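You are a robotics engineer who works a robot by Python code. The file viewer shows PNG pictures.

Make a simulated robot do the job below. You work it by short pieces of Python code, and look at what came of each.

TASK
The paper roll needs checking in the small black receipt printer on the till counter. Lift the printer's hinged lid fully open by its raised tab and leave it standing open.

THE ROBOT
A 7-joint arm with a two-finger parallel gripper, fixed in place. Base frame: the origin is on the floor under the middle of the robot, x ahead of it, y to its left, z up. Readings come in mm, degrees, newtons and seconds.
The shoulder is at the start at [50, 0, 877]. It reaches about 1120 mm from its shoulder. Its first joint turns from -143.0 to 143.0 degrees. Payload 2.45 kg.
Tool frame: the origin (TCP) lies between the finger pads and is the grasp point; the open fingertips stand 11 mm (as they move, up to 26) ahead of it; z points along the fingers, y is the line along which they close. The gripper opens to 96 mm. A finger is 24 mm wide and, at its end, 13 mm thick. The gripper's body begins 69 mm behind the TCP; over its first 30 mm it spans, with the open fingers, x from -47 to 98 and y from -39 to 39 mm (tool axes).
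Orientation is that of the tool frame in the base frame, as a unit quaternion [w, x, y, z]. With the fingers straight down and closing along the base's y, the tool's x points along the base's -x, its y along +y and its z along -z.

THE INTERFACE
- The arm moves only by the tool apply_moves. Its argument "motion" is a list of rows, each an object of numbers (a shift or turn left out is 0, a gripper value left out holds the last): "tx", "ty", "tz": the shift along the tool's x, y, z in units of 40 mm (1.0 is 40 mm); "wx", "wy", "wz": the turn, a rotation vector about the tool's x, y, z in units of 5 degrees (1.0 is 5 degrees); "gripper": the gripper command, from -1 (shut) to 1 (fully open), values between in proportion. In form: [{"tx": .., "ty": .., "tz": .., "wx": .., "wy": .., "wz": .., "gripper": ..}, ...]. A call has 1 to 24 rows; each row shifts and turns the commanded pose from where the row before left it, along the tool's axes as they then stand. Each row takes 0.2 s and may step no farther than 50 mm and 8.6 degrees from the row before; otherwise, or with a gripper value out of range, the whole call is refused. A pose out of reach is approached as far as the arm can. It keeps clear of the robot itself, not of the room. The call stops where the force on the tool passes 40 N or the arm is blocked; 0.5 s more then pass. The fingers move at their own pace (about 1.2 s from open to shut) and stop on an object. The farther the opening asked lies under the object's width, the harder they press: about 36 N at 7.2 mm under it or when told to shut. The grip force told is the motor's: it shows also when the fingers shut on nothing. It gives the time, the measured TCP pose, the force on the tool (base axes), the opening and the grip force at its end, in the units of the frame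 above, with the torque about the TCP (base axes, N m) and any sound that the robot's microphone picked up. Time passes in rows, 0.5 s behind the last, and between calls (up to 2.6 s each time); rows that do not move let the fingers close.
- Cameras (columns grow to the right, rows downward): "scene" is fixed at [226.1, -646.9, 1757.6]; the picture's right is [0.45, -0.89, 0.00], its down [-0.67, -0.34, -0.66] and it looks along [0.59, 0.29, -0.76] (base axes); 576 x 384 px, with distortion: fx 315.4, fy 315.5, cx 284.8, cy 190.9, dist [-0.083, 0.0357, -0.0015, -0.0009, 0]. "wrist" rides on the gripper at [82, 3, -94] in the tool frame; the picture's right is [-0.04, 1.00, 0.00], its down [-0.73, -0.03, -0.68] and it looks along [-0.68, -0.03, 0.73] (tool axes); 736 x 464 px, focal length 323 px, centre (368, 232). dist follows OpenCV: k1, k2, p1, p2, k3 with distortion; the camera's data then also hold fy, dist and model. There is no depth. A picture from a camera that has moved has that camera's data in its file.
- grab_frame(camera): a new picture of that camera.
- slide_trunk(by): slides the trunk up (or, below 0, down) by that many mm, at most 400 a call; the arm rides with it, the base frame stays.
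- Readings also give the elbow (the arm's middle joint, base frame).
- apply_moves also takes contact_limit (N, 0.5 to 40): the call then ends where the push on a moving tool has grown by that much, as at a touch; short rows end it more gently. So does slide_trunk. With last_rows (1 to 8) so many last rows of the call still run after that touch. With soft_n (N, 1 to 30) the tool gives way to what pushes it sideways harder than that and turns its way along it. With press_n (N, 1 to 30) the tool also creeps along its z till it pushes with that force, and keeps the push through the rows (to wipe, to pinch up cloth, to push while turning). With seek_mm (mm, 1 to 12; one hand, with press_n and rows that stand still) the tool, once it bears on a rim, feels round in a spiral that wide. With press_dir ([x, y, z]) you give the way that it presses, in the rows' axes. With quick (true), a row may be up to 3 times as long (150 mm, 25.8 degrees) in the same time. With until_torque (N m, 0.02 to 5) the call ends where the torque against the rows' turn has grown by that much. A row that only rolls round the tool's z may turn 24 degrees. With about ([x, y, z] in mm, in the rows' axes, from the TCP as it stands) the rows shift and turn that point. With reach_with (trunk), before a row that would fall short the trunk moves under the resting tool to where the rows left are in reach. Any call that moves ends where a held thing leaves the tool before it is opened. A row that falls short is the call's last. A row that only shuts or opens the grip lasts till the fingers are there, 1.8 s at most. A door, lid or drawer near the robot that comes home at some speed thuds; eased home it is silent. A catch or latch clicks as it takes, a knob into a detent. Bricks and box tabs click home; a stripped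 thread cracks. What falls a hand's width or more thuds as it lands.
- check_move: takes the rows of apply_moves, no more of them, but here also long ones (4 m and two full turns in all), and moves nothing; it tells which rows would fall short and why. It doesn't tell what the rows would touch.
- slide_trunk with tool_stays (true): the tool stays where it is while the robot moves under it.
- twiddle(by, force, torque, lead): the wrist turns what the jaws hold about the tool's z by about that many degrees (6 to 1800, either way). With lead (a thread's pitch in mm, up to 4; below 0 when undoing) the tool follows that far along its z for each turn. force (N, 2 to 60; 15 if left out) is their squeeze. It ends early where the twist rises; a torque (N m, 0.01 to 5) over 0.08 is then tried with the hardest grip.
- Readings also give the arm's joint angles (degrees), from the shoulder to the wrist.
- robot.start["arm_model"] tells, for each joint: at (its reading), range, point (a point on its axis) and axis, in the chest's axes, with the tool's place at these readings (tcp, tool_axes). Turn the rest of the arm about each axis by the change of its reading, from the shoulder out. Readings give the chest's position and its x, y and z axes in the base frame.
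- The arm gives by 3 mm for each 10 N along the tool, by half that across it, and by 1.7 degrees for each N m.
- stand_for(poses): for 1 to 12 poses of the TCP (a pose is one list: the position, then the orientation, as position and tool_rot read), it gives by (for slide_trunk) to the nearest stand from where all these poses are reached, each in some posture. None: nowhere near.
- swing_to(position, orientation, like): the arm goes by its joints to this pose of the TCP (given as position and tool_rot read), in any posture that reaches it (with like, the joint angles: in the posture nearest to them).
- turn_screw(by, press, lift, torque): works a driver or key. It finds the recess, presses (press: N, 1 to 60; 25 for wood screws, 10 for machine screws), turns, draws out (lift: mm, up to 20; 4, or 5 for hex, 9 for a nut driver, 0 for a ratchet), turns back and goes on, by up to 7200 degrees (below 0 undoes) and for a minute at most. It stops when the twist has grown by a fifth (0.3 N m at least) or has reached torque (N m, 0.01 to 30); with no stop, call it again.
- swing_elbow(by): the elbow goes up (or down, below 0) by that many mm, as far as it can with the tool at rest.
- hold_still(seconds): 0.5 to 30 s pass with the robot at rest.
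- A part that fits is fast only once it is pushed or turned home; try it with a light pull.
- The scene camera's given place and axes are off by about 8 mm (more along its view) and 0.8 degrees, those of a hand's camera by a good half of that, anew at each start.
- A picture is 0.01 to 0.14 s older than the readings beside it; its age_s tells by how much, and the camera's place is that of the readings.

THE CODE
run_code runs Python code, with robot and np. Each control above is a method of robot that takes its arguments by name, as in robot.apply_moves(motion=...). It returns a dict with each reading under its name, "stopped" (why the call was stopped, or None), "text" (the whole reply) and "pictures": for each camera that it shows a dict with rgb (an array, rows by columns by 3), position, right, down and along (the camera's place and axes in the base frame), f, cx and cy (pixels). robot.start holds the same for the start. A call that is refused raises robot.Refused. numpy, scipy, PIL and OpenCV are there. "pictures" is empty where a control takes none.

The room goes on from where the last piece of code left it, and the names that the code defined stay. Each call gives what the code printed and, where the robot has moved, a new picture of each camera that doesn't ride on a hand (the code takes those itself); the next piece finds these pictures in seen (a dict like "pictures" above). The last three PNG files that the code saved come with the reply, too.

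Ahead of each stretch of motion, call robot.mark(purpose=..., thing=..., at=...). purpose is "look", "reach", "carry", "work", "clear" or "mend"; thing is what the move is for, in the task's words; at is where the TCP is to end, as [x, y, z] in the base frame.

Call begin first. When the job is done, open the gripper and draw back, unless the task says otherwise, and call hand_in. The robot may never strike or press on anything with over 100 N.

Request:
begin()

```text
The code runs in /workdir/runs/start0.
time: 0.0
position: [476.8, -129.8, 1229.9]
tool_rot: [0.0, 0.0, 1.0, 0.0]
wrist_force: [-0.1, 0.4, 0.3]
ft_torque: [0.01, 0.02, -0.04]
width: 96.0
gripper_force: 0.0
joint angles: [22.2, 5.6, -2.6, 11.9, 5.4, 38.5, -18.3]
elbow: [262.6, -54.5, 1454.9]
trunk travel left (down, up): [-537.0, 103.0]
chest position: [0.3, -0.1, 961.7]
chest axes: [[1.0, -0.0002, 0.0], [0.0002, 1.0, 0.0], [0.0, 0.0, 1.0]]
at 0 s; pictures: scene
```

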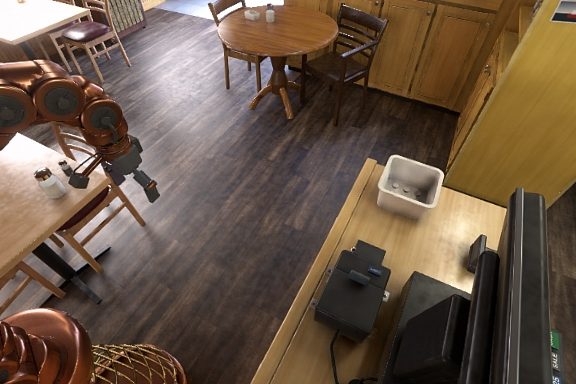

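```python
from PIL import Image
import cv2
s=robot.start
print({k:v for k,v in s.items() if k not in('pictures',)})
sc=s['pictures']['scene']
print({k:v for k,v in sc.items() if k!='rgb'})
im=Image.fromarray(sc['rgb']); im.crop((290,220,420,360)).resize((910,980),Image.BICUBIC).save('a.png')
w=robot.grab_frame(camera='wrist')
print(w['text'])
wp=w['pictures']['wrist']
print({k:v for k,v in wp.items() if k!='rgb'})
Image.fromarray(wp['rgb']).save('b.png')
im.resize((1440,960),Image.BICUBIC).save('c.png')
```

```text
{'stopped': None, 'text': 'time: 0.0\nposition: [476.8, -129.8, 1229.9]\ntool_rot: [0.0, 0.0, 1.0, 0.0]\nwrist_force: [-0.1, 0.4, 0.3]\nft_torque: [0.01, 0.02, -0.04]\nwidth: 96.0\ngripper_force: 0.0\njoint angles: [22.2, 5.6, -2.6, 11.9, 5.4, 38.5, -18.3]\nelbow: [262.6, -54.5, 1454.9]\ntrunk travel left (down, up): [-537.0, 103.0]\nchest position: [0.3, -0.1, 961.7]\nchest axes: [[1.0, -0.0002, 0.0], [0.0002, 1.0, 0.0], [0.0, 0.0, 1.0]]', 'time': 0.0, 'position': [476.8, -129.8, 1229.9], 'tool_rot': [0.0, 0.0, 1.0, 0.0], 'wrist_force': [-0.1, 0.4, 0.3], 'ft_torque': [0.01, 0.02, -0.04], 'width': 96.0, 'gripper_force': 0.0, 'joint angles': [22.2, 5.6, -2.6, 11.9, 5.4, 38.5, -18.3], 'elbow': [262.6, -54.5, 1454.9], 'trunk travel left (down, up)': [-537.0, 103.0], 'chest position': [0.3, -0.1, 961.7], 'chest axes': [[1.0, -0.0002, 0.0], [0.0002, 1.0, 0.0], [0.0, 0.0, 1.0]], 'arm_model': {'at': [22.22, 5.64, -2.57, 11.87, 5.45, 38.48, -18.34], 'range': [[-141.0, 141.0], [-24.0, 37.0], [-36.0, 36.0], [-17.0, 37.0], [-164.0, 164.0], [-39.0, 39.0], [-172.0, 172.0]], 'point': [[50.0, 0.0, -84.9], [69.0, -7.8, 137.8], [107.7, -20.2, 271.1], [259.3, -57.2, 493.1], [319.0, -77.0, 523.0], [477.6, -129.7, 479.3], [477.6, -129.7, 419.3]], 'axis': [[0.0, 0.0, -1.0], [1.1344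, 2.7772, 0.0001], [1.7713, -0.7235, -0.5823], [1.4099, 3.7276, -0.3426], [0.857, -0.2847, 0.4295], [0.9457, 2.8471, 0.0002], [-0.0003, 0.0001, -1.0]], 'slides': [False, False, False, False, False, False, False], 'tcp': [477.5, -129.7, 267.7], 'tool_axes': [[-1.0, 0.0005, 0.0003], [0.0005, 1.0, 0.0001], [-0.0003, 0.0001, -1.0]]}}
{'position': array([ 226.1, -646.9, 1757.6]), 'right': array([ 0.4497, -0.8932,  0.    ]), 'down': array([-0.6744, -0.3395, -0.6557]), 'along': array([ 0.5857,  0.2949, -0.755 ]), 'f': 315.4, 'cx': 284.8, 'cy': 190.9, 'fy': 315.5, 'dist': array([-0.083 ,  0.0357, -0.0015, -0.0009,  0.    ]), 'model': 'radial', 'age_s': 0.042}
taken
{'position': array([ 397.5, -127.2, 1323.4]), 'right': array([ 0.0394,  0.9993, -0.    ]), 'down': array([ 0.7348, -0.0289,  0.6777]), 'along': array([ 0.6772, -0.0267, -0.7353]), 'f': 322.8, 'cx': 368.0, 'cy': 232.0, 'age_s': 0.048}
at 0 s; pictures: a.png, b.png, c.png
```

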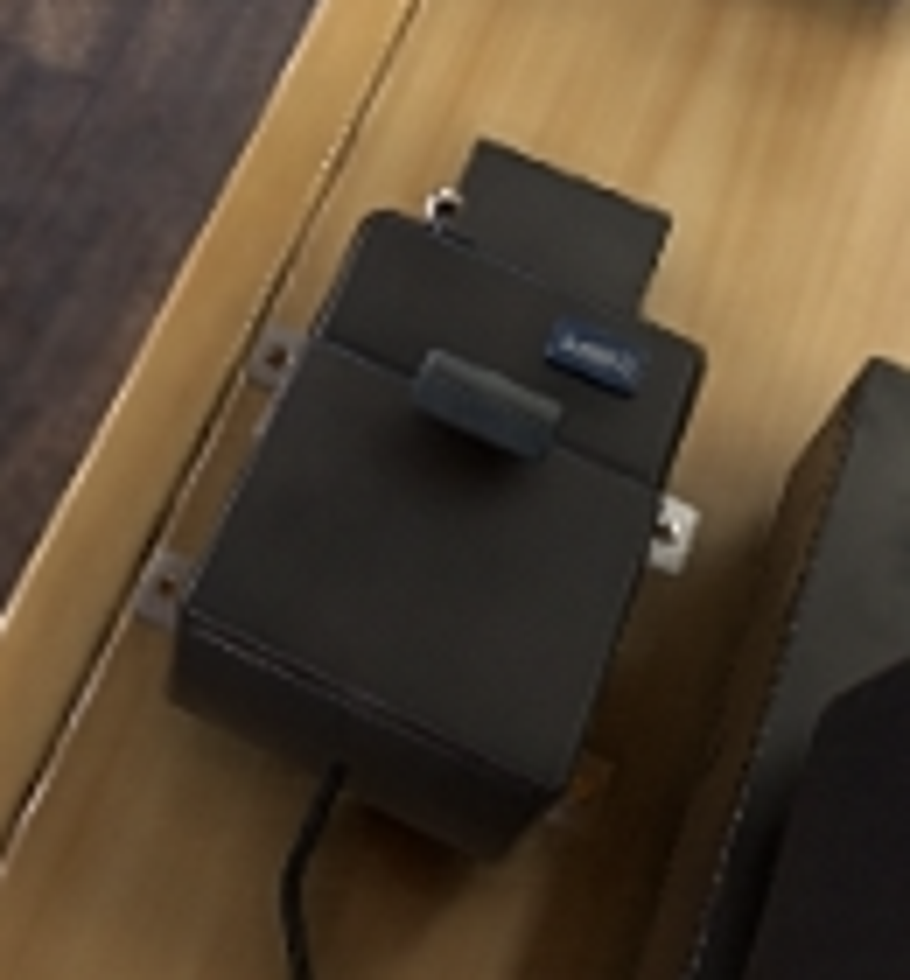

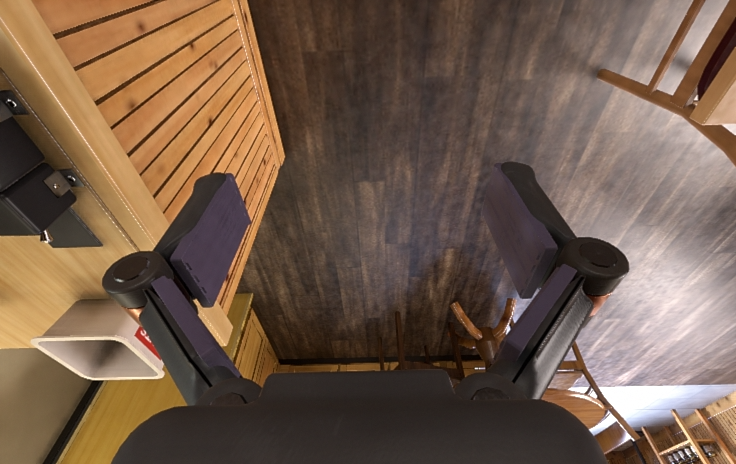

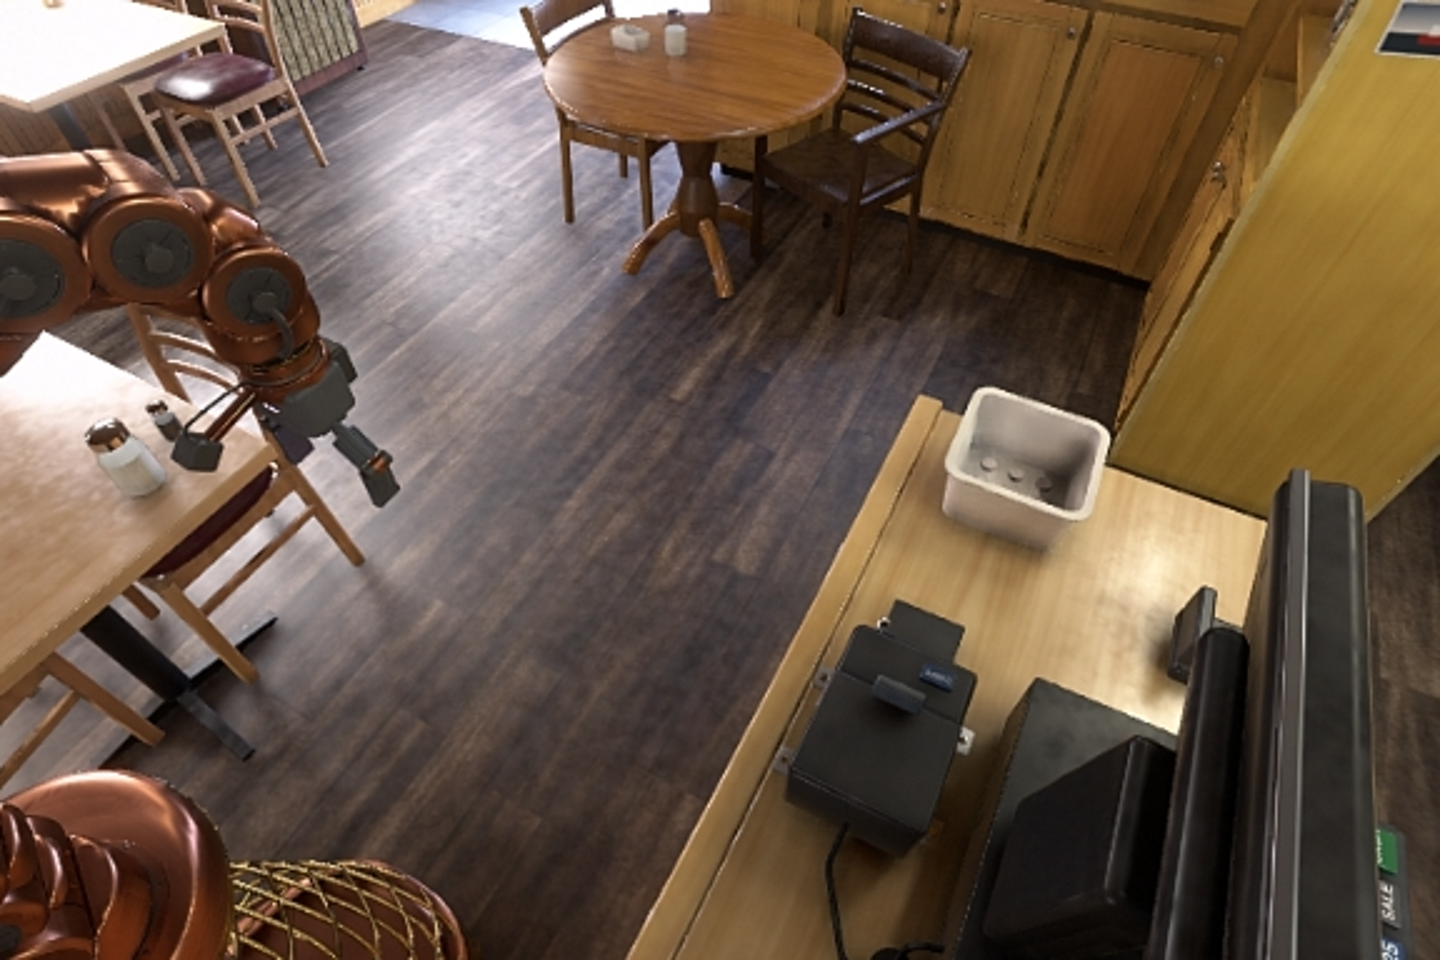

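```python
def ray(c,u,v):
    if 'dist' in c:
        K=np.array([[c['f'],0,c['cx']],[0,c.get('fy',c['f']),c['cy']],[0,0,1]])
        x,y=cv2.undistortPoints(np.array([[[u,v]]],float),K,np.array(c['dist']))[0,0]
    else:
        x=(u-c['cx'])/c['f'];y=(v-c['cy'])/c['f']
    d=np.array(c['along'])+x*np.array(c['right'])+y*np.array(c['down'])
    return np.array(c['position'],float),d/np.linalg.norm(d)
def tri(*rs):
    A=np.zeros((3,3));b=np.zeros(3)
    for o,d in rs:
        M=np.eye(3)-np.outer(d,d);A+=M;b+=M@o
    p=np.linalg.solve(A,b)
    return p,[round(float(np.linalg.norm(np.cross(p-o,d))),1) for o,d in rs]
def atz(c,u,v,z):
    o,d=ray(c,u,v);return o+d*(z-o[2])/d[2]
def proj(c,p):
    q=np.array(p,float)-c['position'];x=q@c['right']/(q@c['along']);y=q@c['down']/(q@c['along'])
    if 'dist' in c:
        k1,k2,p1,p2,k3=c['dist'];r=x*x+y*y;g=1+k1*r+k2*r*r
        x,y=x*g+2*p1*x*y+p2*(r+2*x*x),y*g+p1*(r+2*y*y)+2*p2*x*y
    return np.array([c['cx']+c['f']*x,c['cy']+c.get('fy',c['f'])*y])
def crop(c,box,k,name,gam=1):
    a=(255*(c['rgb']/255.)**gam).astype(np.uint8)
    Image.fromarray(a).crop(box).resize(((box[2]-box[0])*k,(box[3]-box[1])*k),Image.BICUBIC).save(name)
sc0=sc;w0=wp
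crop(w0,(0,70,140,270),6,'a.png',0.6)
crop(sc0,(300,230,410,350),9,'b.png',0.6)
```

```text
at 0 s; pictures: a.png, b.png
```

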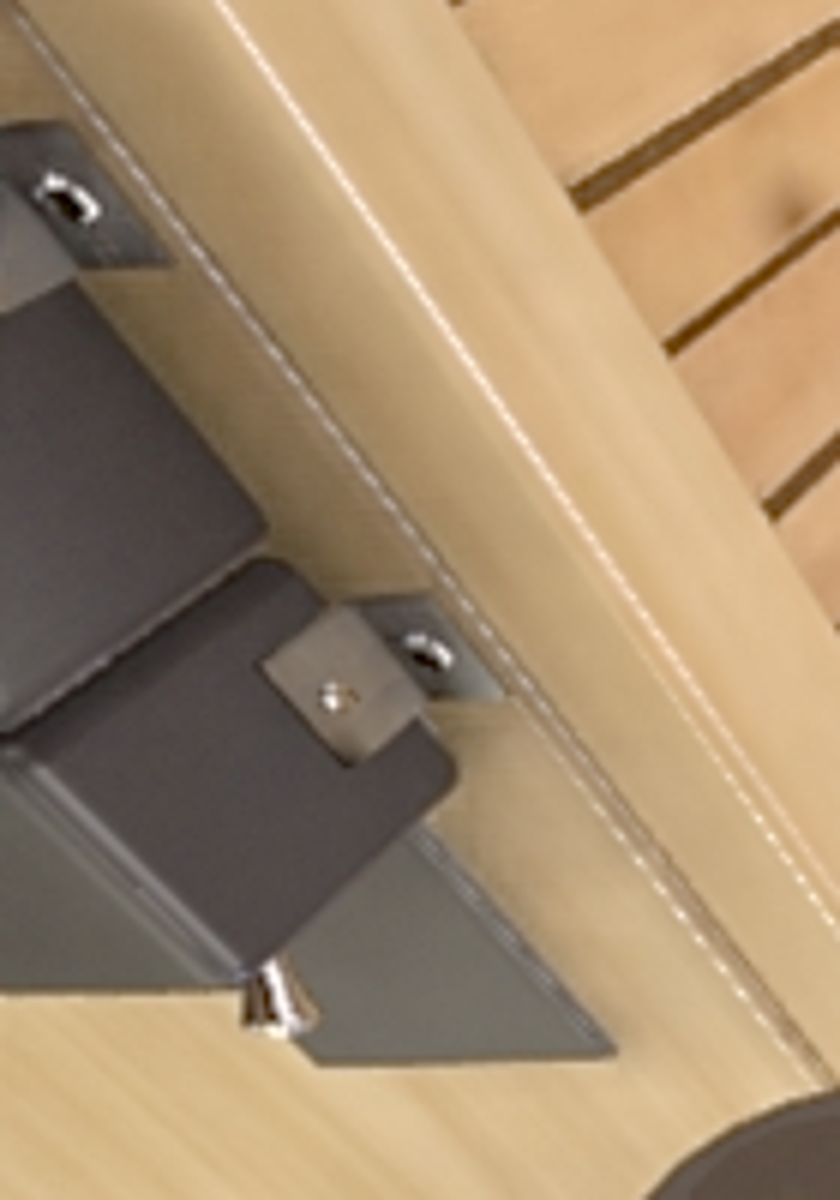

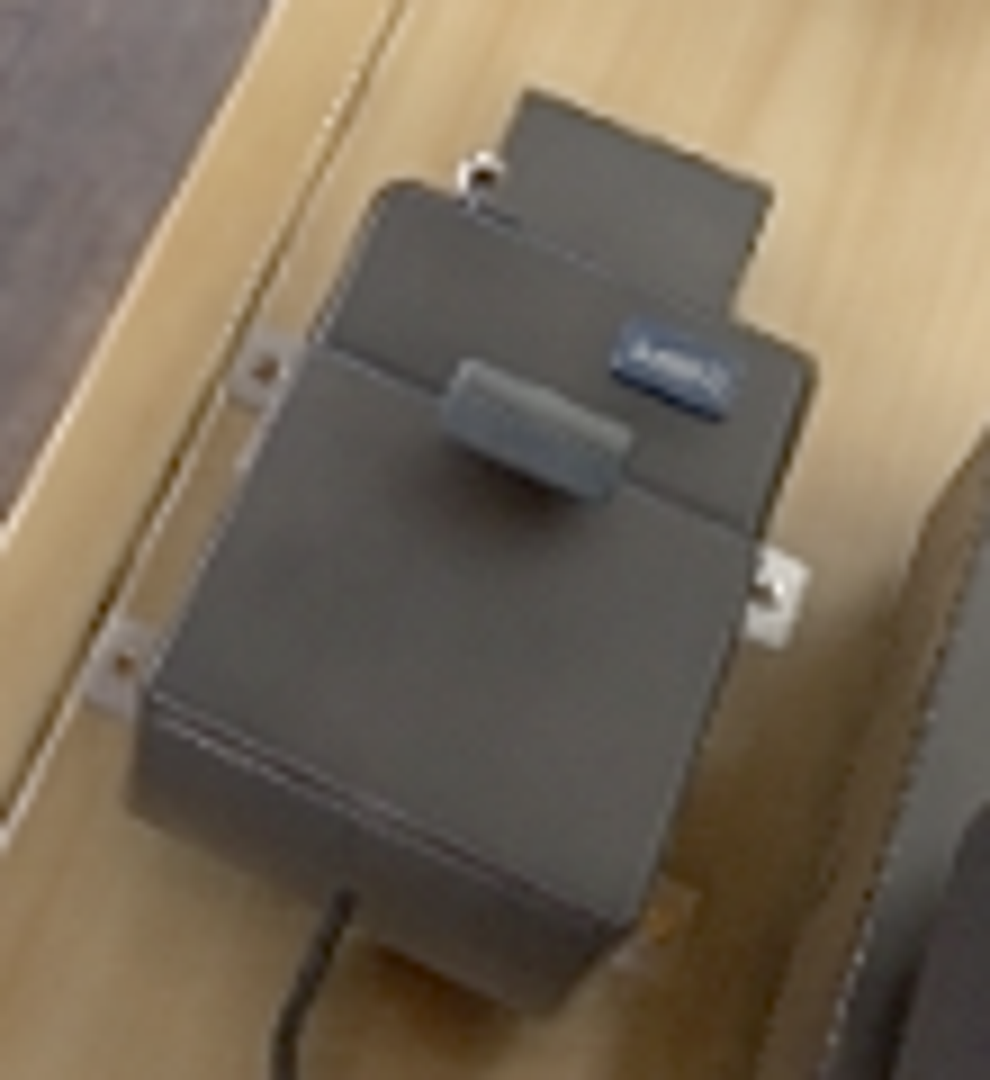

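```python
S=lambda x,y:(300+x/9-.5,230+y/9-.5)
W=lambda x,y:(x/6-.5,70+y/6-.5)
for n,a,b in [('screw rear',(122,662),(68,205)),('screw front',(265,370),(428,657)),('tray corner',(528,90),(615,1050)),('knob',(482,175),(280,1020)),('top front left',(388,182),(240,978)),('seam left',(315,345),(5,755))]:
    print(n,*tri(ray(sc0,*S(*a)),ray(w0,*W(*b))))
for z in (980,1000,1020):
  print(z)
  for n,a in [('tabTL',(465,365)),('tabTR',(635,435)),('tabBL',(440,430)),('tabBR',(605,503)),('lid RL',(155,690)),('lid RR',(625,922)),('lidFL',(315,345)),('lidFR',(755,540)),('FL',(388,178)),('FR',(820,358))]:
    print(n,atz(sc0,*S(*a),z).round(0))
```

```text
screw rear [ 539.16507115 -570.31726888  929.03530538] [7.2, 7.2]
screw front [ 649.86437974 -573.27968708  925.05069405] [6.5, 6.5]
tray corner [ 791.14453519 -616.19893595  919.1556232 ] [7.3, 7.3]
knob [ 714.19887539 -614.98170563  982.64540187] [4.9, 4.9]
top front left [ 686.68135103 -590.79237299  999.89278685] [6.2, 6.2]
seam left [ 622.94070981 -590.4763011  1002.44514374] [7.2, 7.2]
980
tabTL [ 657. -631.  980.]
tabTR [ 657. -684.  980.]
tabBL [ 633. -631.  980.]
tabBR [ 633. -683.  980.]
lid RL [ 524. -587.  980.]
lid RR [ 521. -724.  980.]
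lidFL [ 643. -588.  980.]
lidFR [ 641. -725.  980.]
FL [ 707. -588.  980.]
FR [ 706. -727.  980.]
1000
tabTL [ 646. -631. 1000.]
tabTR [ 646. -683. 1000.]
tabBL [ 623. -632. 1000.]
tabBR [ 622. -682. 1000.]
lid RL [ 516. -588. 1000.]
lid RR [ 513. -722. 1000.]
lidFL [ 632. -589. 1000.]
lidFR [ 630. -723. 1000.]
FL [ 695. -589. 1000.]
FR [ 694. -725. 1000.]
1020
tabTL [ 635. -632. 1020.]
tabTR [ 635. -682. 1020.]
tabBL [ 613. -632. 1020.]
tabBR [ 612. -681. 1020.]
lid RL [ 509. -590. 1020.]
lid RR [ 506. -720. 1020.]
lidFL [ 622. -591. 1020.]
lidFR [ 620. -721. 1020.]
FL [ 683. -591. 1020.]
FR [ 682. -723. 1020.]
at 0 s; pictures: none, as the robot has not moved
```

```python
from scipy.spatial.transform import Rotation as Rot, Slerp
def q2R(q): return Rot.from_quat([q[1],q[2],q[3],q[0]])
def R2q(R):
    x,y,z,w=R.as_quat();return [float(w),float(x),float(y),float(z)]
Rx=lambda a:Rot.from_euler('x',a,degrees=True)
Ry=lambda a:Rot.from_euler('y',a,degrees=True)
Rz=lambda a:Rot.from_euler('z',a,degrees=True)
D=q2R([0,0,1,0])
H=np.array([517,-657,997.]);T=np.array([624,-657,1012.])
def arc(p,R,th,H=H): return H+Ry(-th).apply(p-H),Ry(-th)*R
def pl(p,R): return [float(v) for v in p]+R2q(R)
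opts={}
for a in (-20,0,15,30): opts['wide a%d'%a]=Ry(a)*D
for yaw in (90,-90):
  for b in (0,15,30,45): opts['thin yaw%d b%d'%(yaw,b)]=Rx(-b)*Rz(yaw)*D
for n,R in opts.items():
    p=T-R.apply([0,0,14])
    r=robot.stand_for(poses=[pl(*arc(p,R,t)) for t in (0,20,40,60,80,100,115)])
    print(n,R.apply([0,0,1]).round(2),R.apply([1,0,0]).round(2),r['text'])
for z in (925,1000,1030,1100,1200,1300):
    print(z,[atz(sc0,u/2.5,v/2.5,z).round(0)[:2].tolist() for u,v in [(1037,680),(965,950),(1140,737),(1020,800),(985,935),(1215,630),(1295,470)]])
```

```text
wide a-20 [ 0.34  0.   -0.94] [-0.94  0.   -0.34] by: None
wide a0 [ 0.  0. -1.] [-1.  0.  0.] by: None
wide a15 [-0.26  0.   -0.97] [-0.97  0.    0.26] by: None
wide a30 [-0.5   0.   -0.87] [-0.87  0.    0.5 ] by: None
thin yaw90 b0 [ 0.  0. -1.] [-0. -1.  0.] by: None
thin yaw90 b15 [ 0.   -0.26 -0.97] [-0.   -0.97  0.26] by: None
thin yaw90 b30 [ 0.   -0.5  -0.87] [-0.   -0.87  0.5 ] by: None
thin yaw90 b45 [ 0.   -0.71 -0.71] [-0.   -0.71  0.71] by: 100.0
thin yaw-90 b0 [ 0.  0. -1.] [-0.  1.  0.] by: None
thin yaw-90 b15 [ 0.   -0.26 -0.97] [-0.    0.97 -0.26] by: None
thin yaw-90 b30 [ 0.   -0.5  -0.87] [-0.    0.87 -0.5 ] by: None
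thin yaw-90 b45 [ 0.   -0.71 -0.71] [-0.    0.71 -0.71] by: 100.0
925 [[763.0, -800.0], [452.0, -800.0], [744.0, -921.0], [616.0, -814.0], [473.0, -814.0], [927.0, -988.0], [1268.0, -1079.0]]
1000 [[715.0, -786.0], [432.0, -786.0], [697.0, -896.0], [581.0, -799.0], [451.0, -799.0], [864.0, -957.0], [1174.0, -1040.0]]
1030 [[695.0, -780.0], [424.0, -781.0], [678.0, -886.0], [567.0, -793.0], [442.0, -793.0], [839.0, -945.0], [1136.0, -1025.0]]
1100 [[650.0, -768.0], [405.0, -768.0], [635.0, -863.0], [534.0, -779.0], [421.0, -779.0], [780.0, -916.0], [1049.0, -988.0]]
1200 [[586.0, -749.0], [378.0, -749.0], [573.0, -830.0], [487.0, -759.0], [392.0, -759.0], [696.0, -875.0], [924.0, -936.0]]
1300 [[521.0, -731.0], [350.0, -731.0], [511.0, -797.0], [440.0, -739.0], [362.0, -739.0], [612.0, -834.0], [799.0, -885.0]]
at 0 s; pictures: scene
```

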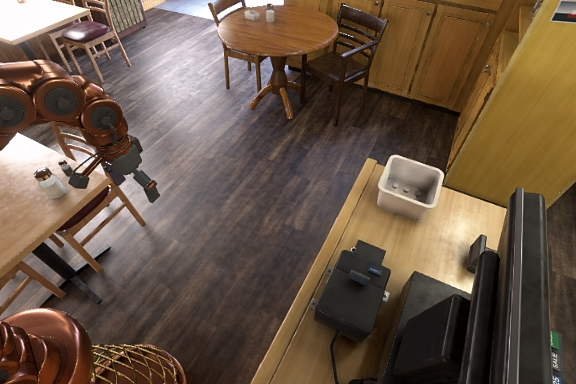

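```python
opts={}
for a in (-60,-45,-30,-15,0): opts['wide a%d'%a]=Ry(a)*D
for yaw in (90,):
  for b in (0,15,25,35,45,55,65,75,85,90): opts['thin yaw%d b%d'%(yaw,b)]=Rx(-b)*Rz(yaw)*D
for n,R in opts.items():
    p=T-R.apply([0,0,14])
    print(n,[robot.stand_for(poses=[pl(*arc(p,R,t))])['by'] for t in (0,10,20,40,60,80,100,115)], robot.stand_for(poses=[pl(*arc(p,R,t)) for t in (0,20,40,60,80,100,115)])['by'])
```

```text
wide a-60 [100.0, 100.0, 100.0, 100.0, 100.0, 0.0, -100.0, None] None
wide a-45 [None, 100.0, 100.0, 100.0, 100.0, 0.0, 0.0, -100.0] None
wide a-30 [None, None, None, 100.0, 100.0, 0.0, 0.0, 0.0] None
wide a-15 [None, None, None, 100.0, 100.0, 0.0, 0.0, 0.0] None
wide a0 [None, None, None, None, 100.0, 100.0, 0.0, 0.0] None
thin yaw90 b0 [None, None, None, None, 100.0, 100.0, 0.0, 0.0] None
thin yaw90 b15 [None, None, None, 100.0, 100.0, 0.0, 0.0, 0.0] None
thin yaw90 b25 [None, None, 100.0, 100.0, 0.0, 0.0, 0.0, 0.0] None
thin yaw90 b35 [None, 100.0, 100.0, 100.0, 0.0, 0.0, 0.0, 0.0] None
thin yaw90 b45 [100.0, 100.0, 100.0, 100.0, 0.0, 0.0, 0.0, 0.0] 100.0
thin yaw90 b55 [100.0, 100.0, 100.0, 0.0, 0.0, 0.0, 0.0, 0.0] 100.0
thin yaw90 b65 [100.0, 100.0, 100.0, 0.0, 0.0, 0.0, 0.0, 0.0] 100.0
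thin yaw90 b75 [100.0, 100.0, 0.0, 0.0, 0.0, 0.0, 0.0, 0.0] 100.0
thin yaw90 b85 [0.0, 0.0, 0.0, 0.0, 0.0, 0.0, 0.0, 0.0] 0.0
thin yaw90 b90 [0.0, 0.0, 0.0, 0.0, 0.0, 0.0, 0.0, 0.0] 0.0
at 0 s; pictures: scene
```

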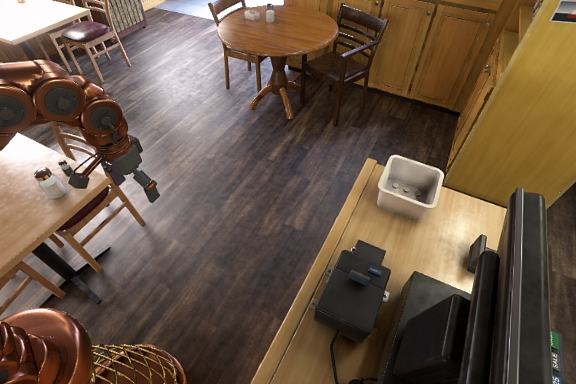

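```python
from scipy.optimize import least_squares
am=robot.start['arm_model']
q0=np.array(am['at']);rng=np.array(am['range']);P=np.array(am['point']);AX=np.array(am['axis'])
def fk(q,chest):
    R=Rot.identity();t=np.zeros(3);pts=[]
    for i in range(7):
        pts.append(R.apply(P[i])+t+chest)
        Ri=Rot.from_rotvec(AX[i]*np.radians(q[i]-q0[i]))
        t=t+R.apply(P[i]-Ri.apply(P[i]));R=R*Ri
    return R.apply(am['tcp'])+t+chest,R*Rot.from_matrix(np.array(am['tool_axes']).T),pts
def ik(p,R,q,chest):
    def f(x):
        a,b,_=fk(x,chest)
        return np.r_[a-p,300*(b*R.inv()).as_rotvec(),0.02*(x-q)*np.linalg.norm(AX,axis=1)]
    r=least_squares(f,np.clip(q,rng[:,0]+.01,rng[:,1]-.01),bounds=(rng[:,0],rng[:,1]))
    return r.x,np.linalg.norm(r.fun[:6])
ch=np.array([0.3,-0.1,1061.7])
for b in (50,58,65):
    Rg=Rx(-b)*Rz(90)*D; pg=T-Rg.apply([0,0,14]); pp=pg-Rg.apply([0,0,90])
    p0=np.array(s['position']);q=q0.copy();sl=Slerp([0,1],Rot.concatenate([D,Rg]))
    path=[(p0+(pp-p0)*t,sl(t)) for t in np.linspace(0,1,13)]+[(pg,Rg)]+[arc(pg,Rg,t) for t in range(10,130,10)]
    print(b)
    for i,(p,R) in enumerate(path):
        q,e=ik(p,R,q,ch)
        if i%2==1: print(p.round(0),q.round(0),round(e,1),fk(q,ch)[2][3].round(0),fk(q,ch)[2][5].round(0))
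```

```text
50
[ 489. -167. 1217.] [ 23.   8.  -3.  15.   2.  32. -27.] 0.0 [ 306.  -74. 1522.] [ 500. -154. 1428.]
[ 514. -242. 1192.] [ 26.  12.  -4.  12.  -6.  34. -44.] 0.0 [ 350. -101. 1477.] [ 542. -200. 1398.]
[ 538. -316. 1167.] [ 30.  15.  -6.   8. -15.  35. -60.] 0.0 [ 385. -128. 1422.] [ 576. -244. 1362.]
[ 563. -391. 1142.] [ 33.  18.  -7.   4. -24.  35. -79.] 0.0 [ 412. -158. 1352.] [ 600. -288. 1323.]
[ 587. -465. 1117.] [  33.   24.   -5.   -3.  -37.   36. -103.] 8.3 [ 430. -185. 1251.] [ 607. -330. 1279.]
[ 612. -540. 1091.] [  36.   25.   -5.   -3.  -39.   30. -118.] 33.9 [ 421. -209. 1220.] [ 587. -367. 1232.]
[ 624. -646. 1021.] [  42.   28.   -4.   -3.  -37.   24. -127.] 87.2 [ 392. -252. 1168.] [ 538. -430. 1154.]
[ 609. -646. 1056.] [  45.   27.   -3.   -4.  -28.   22. -120.] 46.0 [ 376. -275. 1184.] [ 520. -454. 1178.]
[ 584. -646. 1084.] [  48.   26.   -2.   -4.  -18.   20. -113.] 2.2 [ 353. -301. 1191.] [ 494. -483. 1188.]
[ 550. -646. 1102.] [  59.   32.   -5.  -15.   -6.   24. -111.] 0.0 [ 302. -318. 1075.] [ 432. -484. 1170.]
[ 512. -646. 1107.] [  76.   35.  -14.  -17.   -2.   21. -103.] 0.0 [ 255. -318. 1029.] [ 378. -484. 1130.]
[ 475. -646. 1098.] [  94.   37.  -22.  -15.    4.   13. -100.] 0.0 [ 212. -306. 1006.] [ 341. -484. 1075.]
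[ 443. -646. 1078.] [113.  34. -32.  -5.   1.  -1. -80.] 0.0 [ 171. -321. 1060.] [ 325. -484. 1010.]
58
[ 489. -166. 1216.] [ 23.   8.  -4.  15.   2.  32. -27.] 0.0 [ 308.  -72. 1522.] [ 502. -152. 1427.]
[ 514. -240. 1189.] [ 26.  12.  -5.  12.  -7.  34. -42.] 0.0 [ 354.  -94. 1474.] [ 547. -192. 1393.]
[ 538. -313. 1162.] [ 29.  15.  -7.   9. -17.  34. -58.] 0.0 [ 392. -117. 1417.] [ 582. -230. 1352.]
[ 563. -386. 1135.] [ 32.  19.  -8.   5. -28.  34. -74.] 0.0 [ 418. -143. 1349.] [ 606. -269. 1306.]
[ 587. -459. 1108.] [  31.   24.   -6.   -2.  -43.   35. -100.] 1.5 [ 439. -168. 1237.] [ 619. -311. 1256.]
[ 612. -532. 1081.] [  34.   26.   -6.   -2.  -47.   29. -112.] 24.8 [ 431. -190. 1200.] [ 598. -349. 1203.]
[ 624. -645. 1019.] [  41.   28.   -5.   -3.  -46.   22. -122.] 81.5 [ 399. -240. 1154.] [ 542. -419. 1135.]
[ 610. -645. 1055.] [  43.   27.   -4.   -3.  -38.   21. -112.] 44.2 [ 388. -258. 1169.] [ 529. -440. 1159.]
[ 585. -645. 1083.] [  45.   27.   -4.   -4.  -33.   18. -101.] 3.6 [ 373. -278. 1175.] [ 509. -463. 1169.]
[ 551. -645. 1101.] [ 24.  24.  14.   3. -32.   8. -92.] 0.0 [ 360. -272. 1238.] [ 454. -466. 1157.]
[ 514. -645. 1106.] [ 22.  23.  20.   6. -29.   0. -84.] 0.0 [ 327. -288. 1251.] [ 403. -466. 1126.]
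[ 476. -645. 1098.] [ 24.  23.  22.   7. -26.  -6. -70.] 0.0 [ 306. -303. 1231.] [ 366. -466. 1079.]
[ 444. -645. 1078.] [ 25.  26.  22.   6. -17. -11. -56.] 0.0 [ 297. -311. 1186.] [ 347. -466. 1022.]
65
[ 489. -166. 1215.] [ 23.   8.  -4.  15.   1.  32. -26.] 0.0 [ 309.  -70. 1521.] [ 504. -149. 1426.]
[ 514. -238. 1186.] [ 25.  12.  -6.  12.  -8.  34. -41.] 0.0 [ 359.  -88. 1471.] [ 551. -185. 1388.]
[ 538. -310. 1157.] [ 28.  15.  -8.   9. -19.  34. -55.] 0.0 [ 398. -107. 1412.] [ 587. -219. 1342.]
[ 563. -382. 1128.] [ 31.  19.  -9.   6. -31.  34. -70.] 0.0 [ 425. -130. 1342.] [ 612. -254. 1289.]
[ 587. -455. 1099.] [ 32.  24.  -8.   1. -46.  33. -90.] 0.0 [ 441. -155. 1247.] [ 624. -294. 1233.]
[ 612. -527. 1070.] [  33.   27.   -6.   -1.  -55.   28. -106.] 20.0 [ 437. -175. 1181.] [ 604. -333. 1174.]
[ 624. -644. 1018.] [  40.   29.   -6.   -2.  -54.   21. -115.] 79.3 [ 404. -229. 1140.] [ 544. -410. 1116.]
[ 610. -644. 1053.] [  42.   28.   -5.   -3.  -49.   20. -103.] 46.3 [ 396. -244. 1154.] [ 534. -427. 1140.]
[ 586. -644. 1082.] [ 44.  28.  -5.  -3. -47.  18. -89.] 10.1 [ 386. -258. 1160.] [ 518. -447. 1151.]
[ 552. -644. 1100.] [ 20.  26.  14.  -1. -44.  10. -78.] 0.0 [ 384. -245. 1186.] [ 475. -453. 1145.]
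[ 515. -644. 1106.] [  9.  26.  24.  -0. -39.   5. -69.] 0.0 [ 360. -241. 1185.] [ 427. -453. 1121.]
[ 478. -644. 1099.] [  5.  27.  29.  -1. -30.   1. -59.] 0.0 [ 334. -243. 1161.] [ 390. -453. 1083.]
[ 445. -644. 1079.] [  5.  29.  32.  -1. -10.  -3. -55.] 0.0 [ 307. -253. 1131.] [ 368. -453. 1034.]
at 0 s; pictures: none, as the robot has not moved
```

```python
def row(p0,R0,p1,R1,g=None):
    t=R0.inv().apply(np.array(p1)-np.array(p0))/40;w=np.degrees((R0.inv()*R1).as_rotvec())/5
    r=dict(tx=t[0],ty=t[1],tz=t[2],wx=w[0],wy=w[1],wz=w[2]);r={k:float(v) for k,v in r.items()}
    if g is not None:r['gripper']=float(g)
    return r
def rows(path,gs=None):
    return [row(*path[i],*path[i+1],None if gs is None else gs[i]) for i in range(len(path)-1)]
for b in (55,65):
    Rg=Rx(-b)*Rz(90)*D; pg=T-Rg.apply([0,0,14]); pp=pg-Rg.apply([0,0,90])
    path=[(np.array(s['position']),D),(pp,Rg),(pg,Rg)]+[arc(pg,Rg,t) for t in range(10,130,10)]
    r=robot.check_move(motion=rows(path));print(b,r)
```

```text
55 {'stopped': None, 'text': 'would fall short: row 1 (row 1: joint 6 at its end (1 is at the shoulder); short by 428.0 mm and 89.0 degrees; another posture of the arm reaches the last pose; with reach_with the robot looks for a place from which the rows are in reach)', 'would fall short': 'row 1 (row 1: joint 6 at its end (1 is at the shoulder); short by 428.0 mm and 89.0 degrees; another posture of the arm reaches the last pose; with reach_with the robot looks for a place from which the rows are in reach)', 'pictures': {}}
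65 {'stopped': None, 'text': 'would fall short: row 1 (row 1: joint 6 at its end (1 is at the shoulder); short by 432.0 mm and 94.0 degrees; another posture of the arm reaches the last pose; with reach_with the robot looks for a place from which the rows are in reach)', 'would fall short': 'row 1 (row 1: joint 6 at its end (1 is at the shoulder); short by 432.0 mm and 94.0 degrees; another posture of the arm reaches the last pose; with reach_with the robot looks for a place from which the rows are in reach)', 'pictures': {}}
at 0 s; pictures: scene
```

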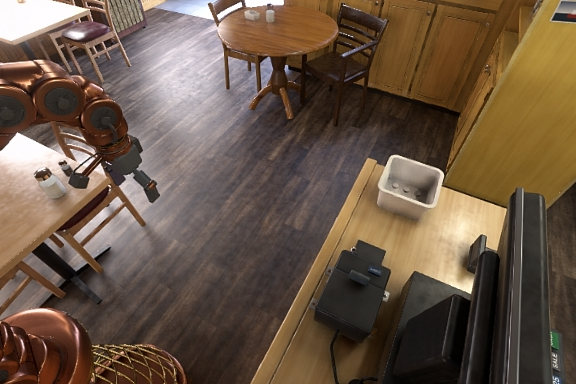

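```python
def reach_path(p0,pp,b,n=14,k=0.6,out=0):
    path=[]
    for t in np.linspace(0,1,n+1):
        u=1-(1-t)**(1/k)
        path.append((p0+(pp-p0)*t,Ry(-out*np.sin(np.pi*t))*Rx(-b*u)*Rz(90*t)*D))
    return path
p0=np.array(s['position'])+[0,0,100]
for b in (55,62):
  for k,out in ((1,0),(0.6,0),(1,10),(0.7,10),(0.7,20)):
    Rg=Rx(-b)*Rz(90)*D; pg=T-Rg.apply([0,0,14]); pp=pg-Rg.apply([0,0,100])
    path=reach_path(p0,pp,b,14,k,out)+[(pg,Rg)]+[arc(pg,Rg,t) for t in range(15,130,15)]
    r=robot.check_move(motion=rows(path));print(b,k,out,r['text'])
```

```text
55 1 0 would fall short: row 19 (row 19: joint 3 at its end (1 is at the shoulder); short by 12.0 mm and 6.0 degrees; another posture of the arm reaches the last pose; with reach_with the robot looks for a place from which the rows are in reach)
55 0.6 0 every row is in reach
55 1 10 would fall short: row 19 (row 19: joint 3 at its end (1 is at the shoulder); short by 11.0 mm and 6.0 degrees; another posture of the arm reaches the last pose; with reach_with the robot looks for a place from which the rows are in reach)
55 0.7 10 would fall short: row 19 (row 19: joint 3 at its end (1 is at the shoulder); short by 12.0 mm and 6.0 degrees; another posture of the arm reaches the last pose; with reach_with the robot looks for a place from which the rows are in reach)
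55 0.7 20 every row is in reach
62 1 0 every row is in reach
62 0.6 0 every row is in reach
62 1 10 every row is in reach
62 0.7 10 every row is in reach
62 0.7 20 every row is in reach
at 0 s; pictures: scene
```

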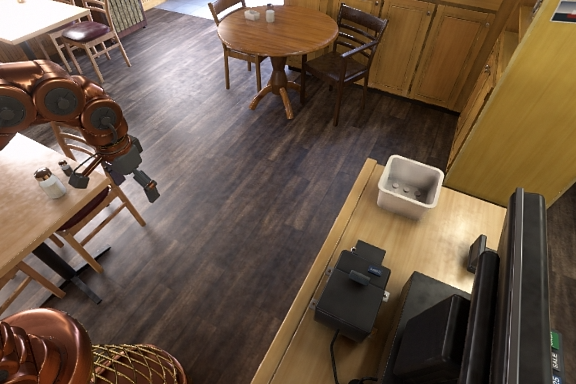

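```python
b=60
Rg=Rx(-b)*Rz(90)*D; pg=T-Rg.apply([0,0,14]); pp=pg-Rg.apply([0,0,110])
def show(r): print(r['text'])
def pose(r): return np.array(r['position'],float),q2R(r['tool_rot'])
robot.mark(purpose='reach',thing="raised tab of the printer's lid",at=[float(v) for v in pp])
r=robot.slide_trunk(by=100);show(r)
p0,R0=pose(r)
path=reach_path(p0,pp,b,18,0.7,0);path[0]=(p0,R0)
c=robot.check_move(motion=rows(path+[(pg,Rg)]+[arc(pg,Rg,t) for t in (20,45,70,95,120)]));print(c['text'])
if 'every row' in c['text']:
    r=robot.apply_moves(motion=rows(path,np.linspace(1,-0.1,19)[1:]));show(r)
    w1=robot.grab_frame(camera='wrist')['pictures']['wrist'];crop(w1,(0,0,736,464),2,'a.png',0.7)
```

```text
time: 1.9
position: [478.2, -130.2, 1329.4]
tool_rot: [-0.001, 0.001, 1.0, 0.0]
wrist_force: [0.0, 0.1, -0.4]
ft_torque: [0.02, 0.01, 0.03]
width: 96.0
gripper_force: 0.1
joint angles: [21.9, 5.6, -2.4, 11.9, 5.1, 38.5, -18.2]
elbow: [258.1, -56.7, 1556.2]
trunk travel left (down, up): [-637.0, 3.0]
chest position: [0.3, 0.3, 1061.1]
chest axes: [[1.0, 0.0, 0.0], [0.0, 1.0, -0.0001], [0.0, 0.0001, 1.0]]
every row is in reach
time: 5.9
position: [625.4, -548.7, 1075.6]
tool_rot: [-0.351, -0.613, 0.613, -0.353]
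wrist_force: [-0.2, -0.3, -0.3]
ft_torque: [-0.06, 0.0, -0.01]
width: 43.1
gripper_force: 0.1
joint angles: [48.7, 20.1, -15.9, 11.3, -49.3, 19.7, -85.3]
elbow: [444.3, -212.8, 1288.1]
joints allow a turn about the tool's z of: [290.0, -90.0]
trunk travel left (down, up): [-637.0, 3.0]
chest position: [0.3, 0.2, 1061.2]
chest axes: [[1.0, 0.0001, 0.0], [-0.0001, 1.0, 0.0], [0.0, 0.0, 1.0]]
at 6 s; pictures: scene, a.png
```

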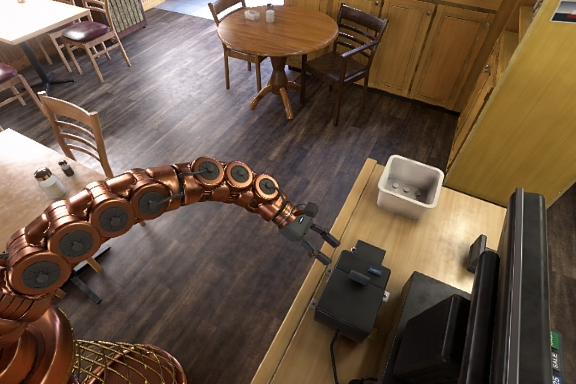

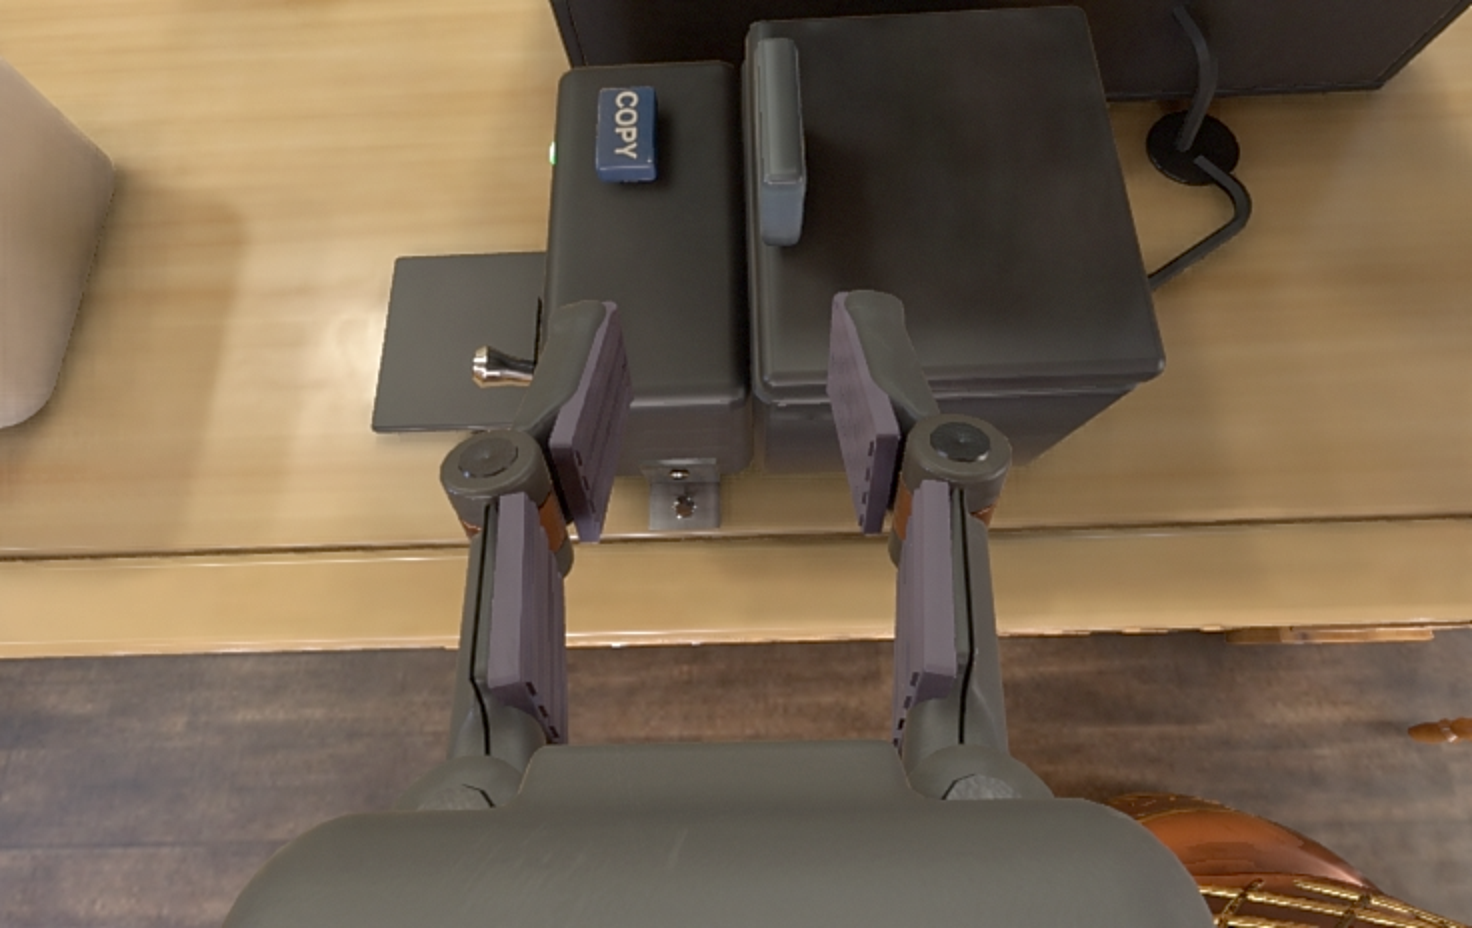

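```python
sc1=seen['scene']
print({k:v for k,v in w1.items() if k!='rgb'})
crop(w1,(260,0,440,220),5,'a.png',0.6)
crop(w1,(420,0,620,250),5,'b.png',0.6)
crop(sc1,(270,190,410,350),7,'c.png',0.6)
```

```text
{'position': array([ 621.7, -509.5, 1194.1]), 'right': array([-0.9992,  0.018 , -0.0358]), 'down': array([ 0.0277,  0.9564, -0.2907]), 'along': array([ 0.0291, -0.2914, -0.9562]), 'f': 322.8, 'cx': 368.0, 'cy': 232.0, 'age_s': 0.033}
at 6 s; pictures: a.png, b.png, c.png
```

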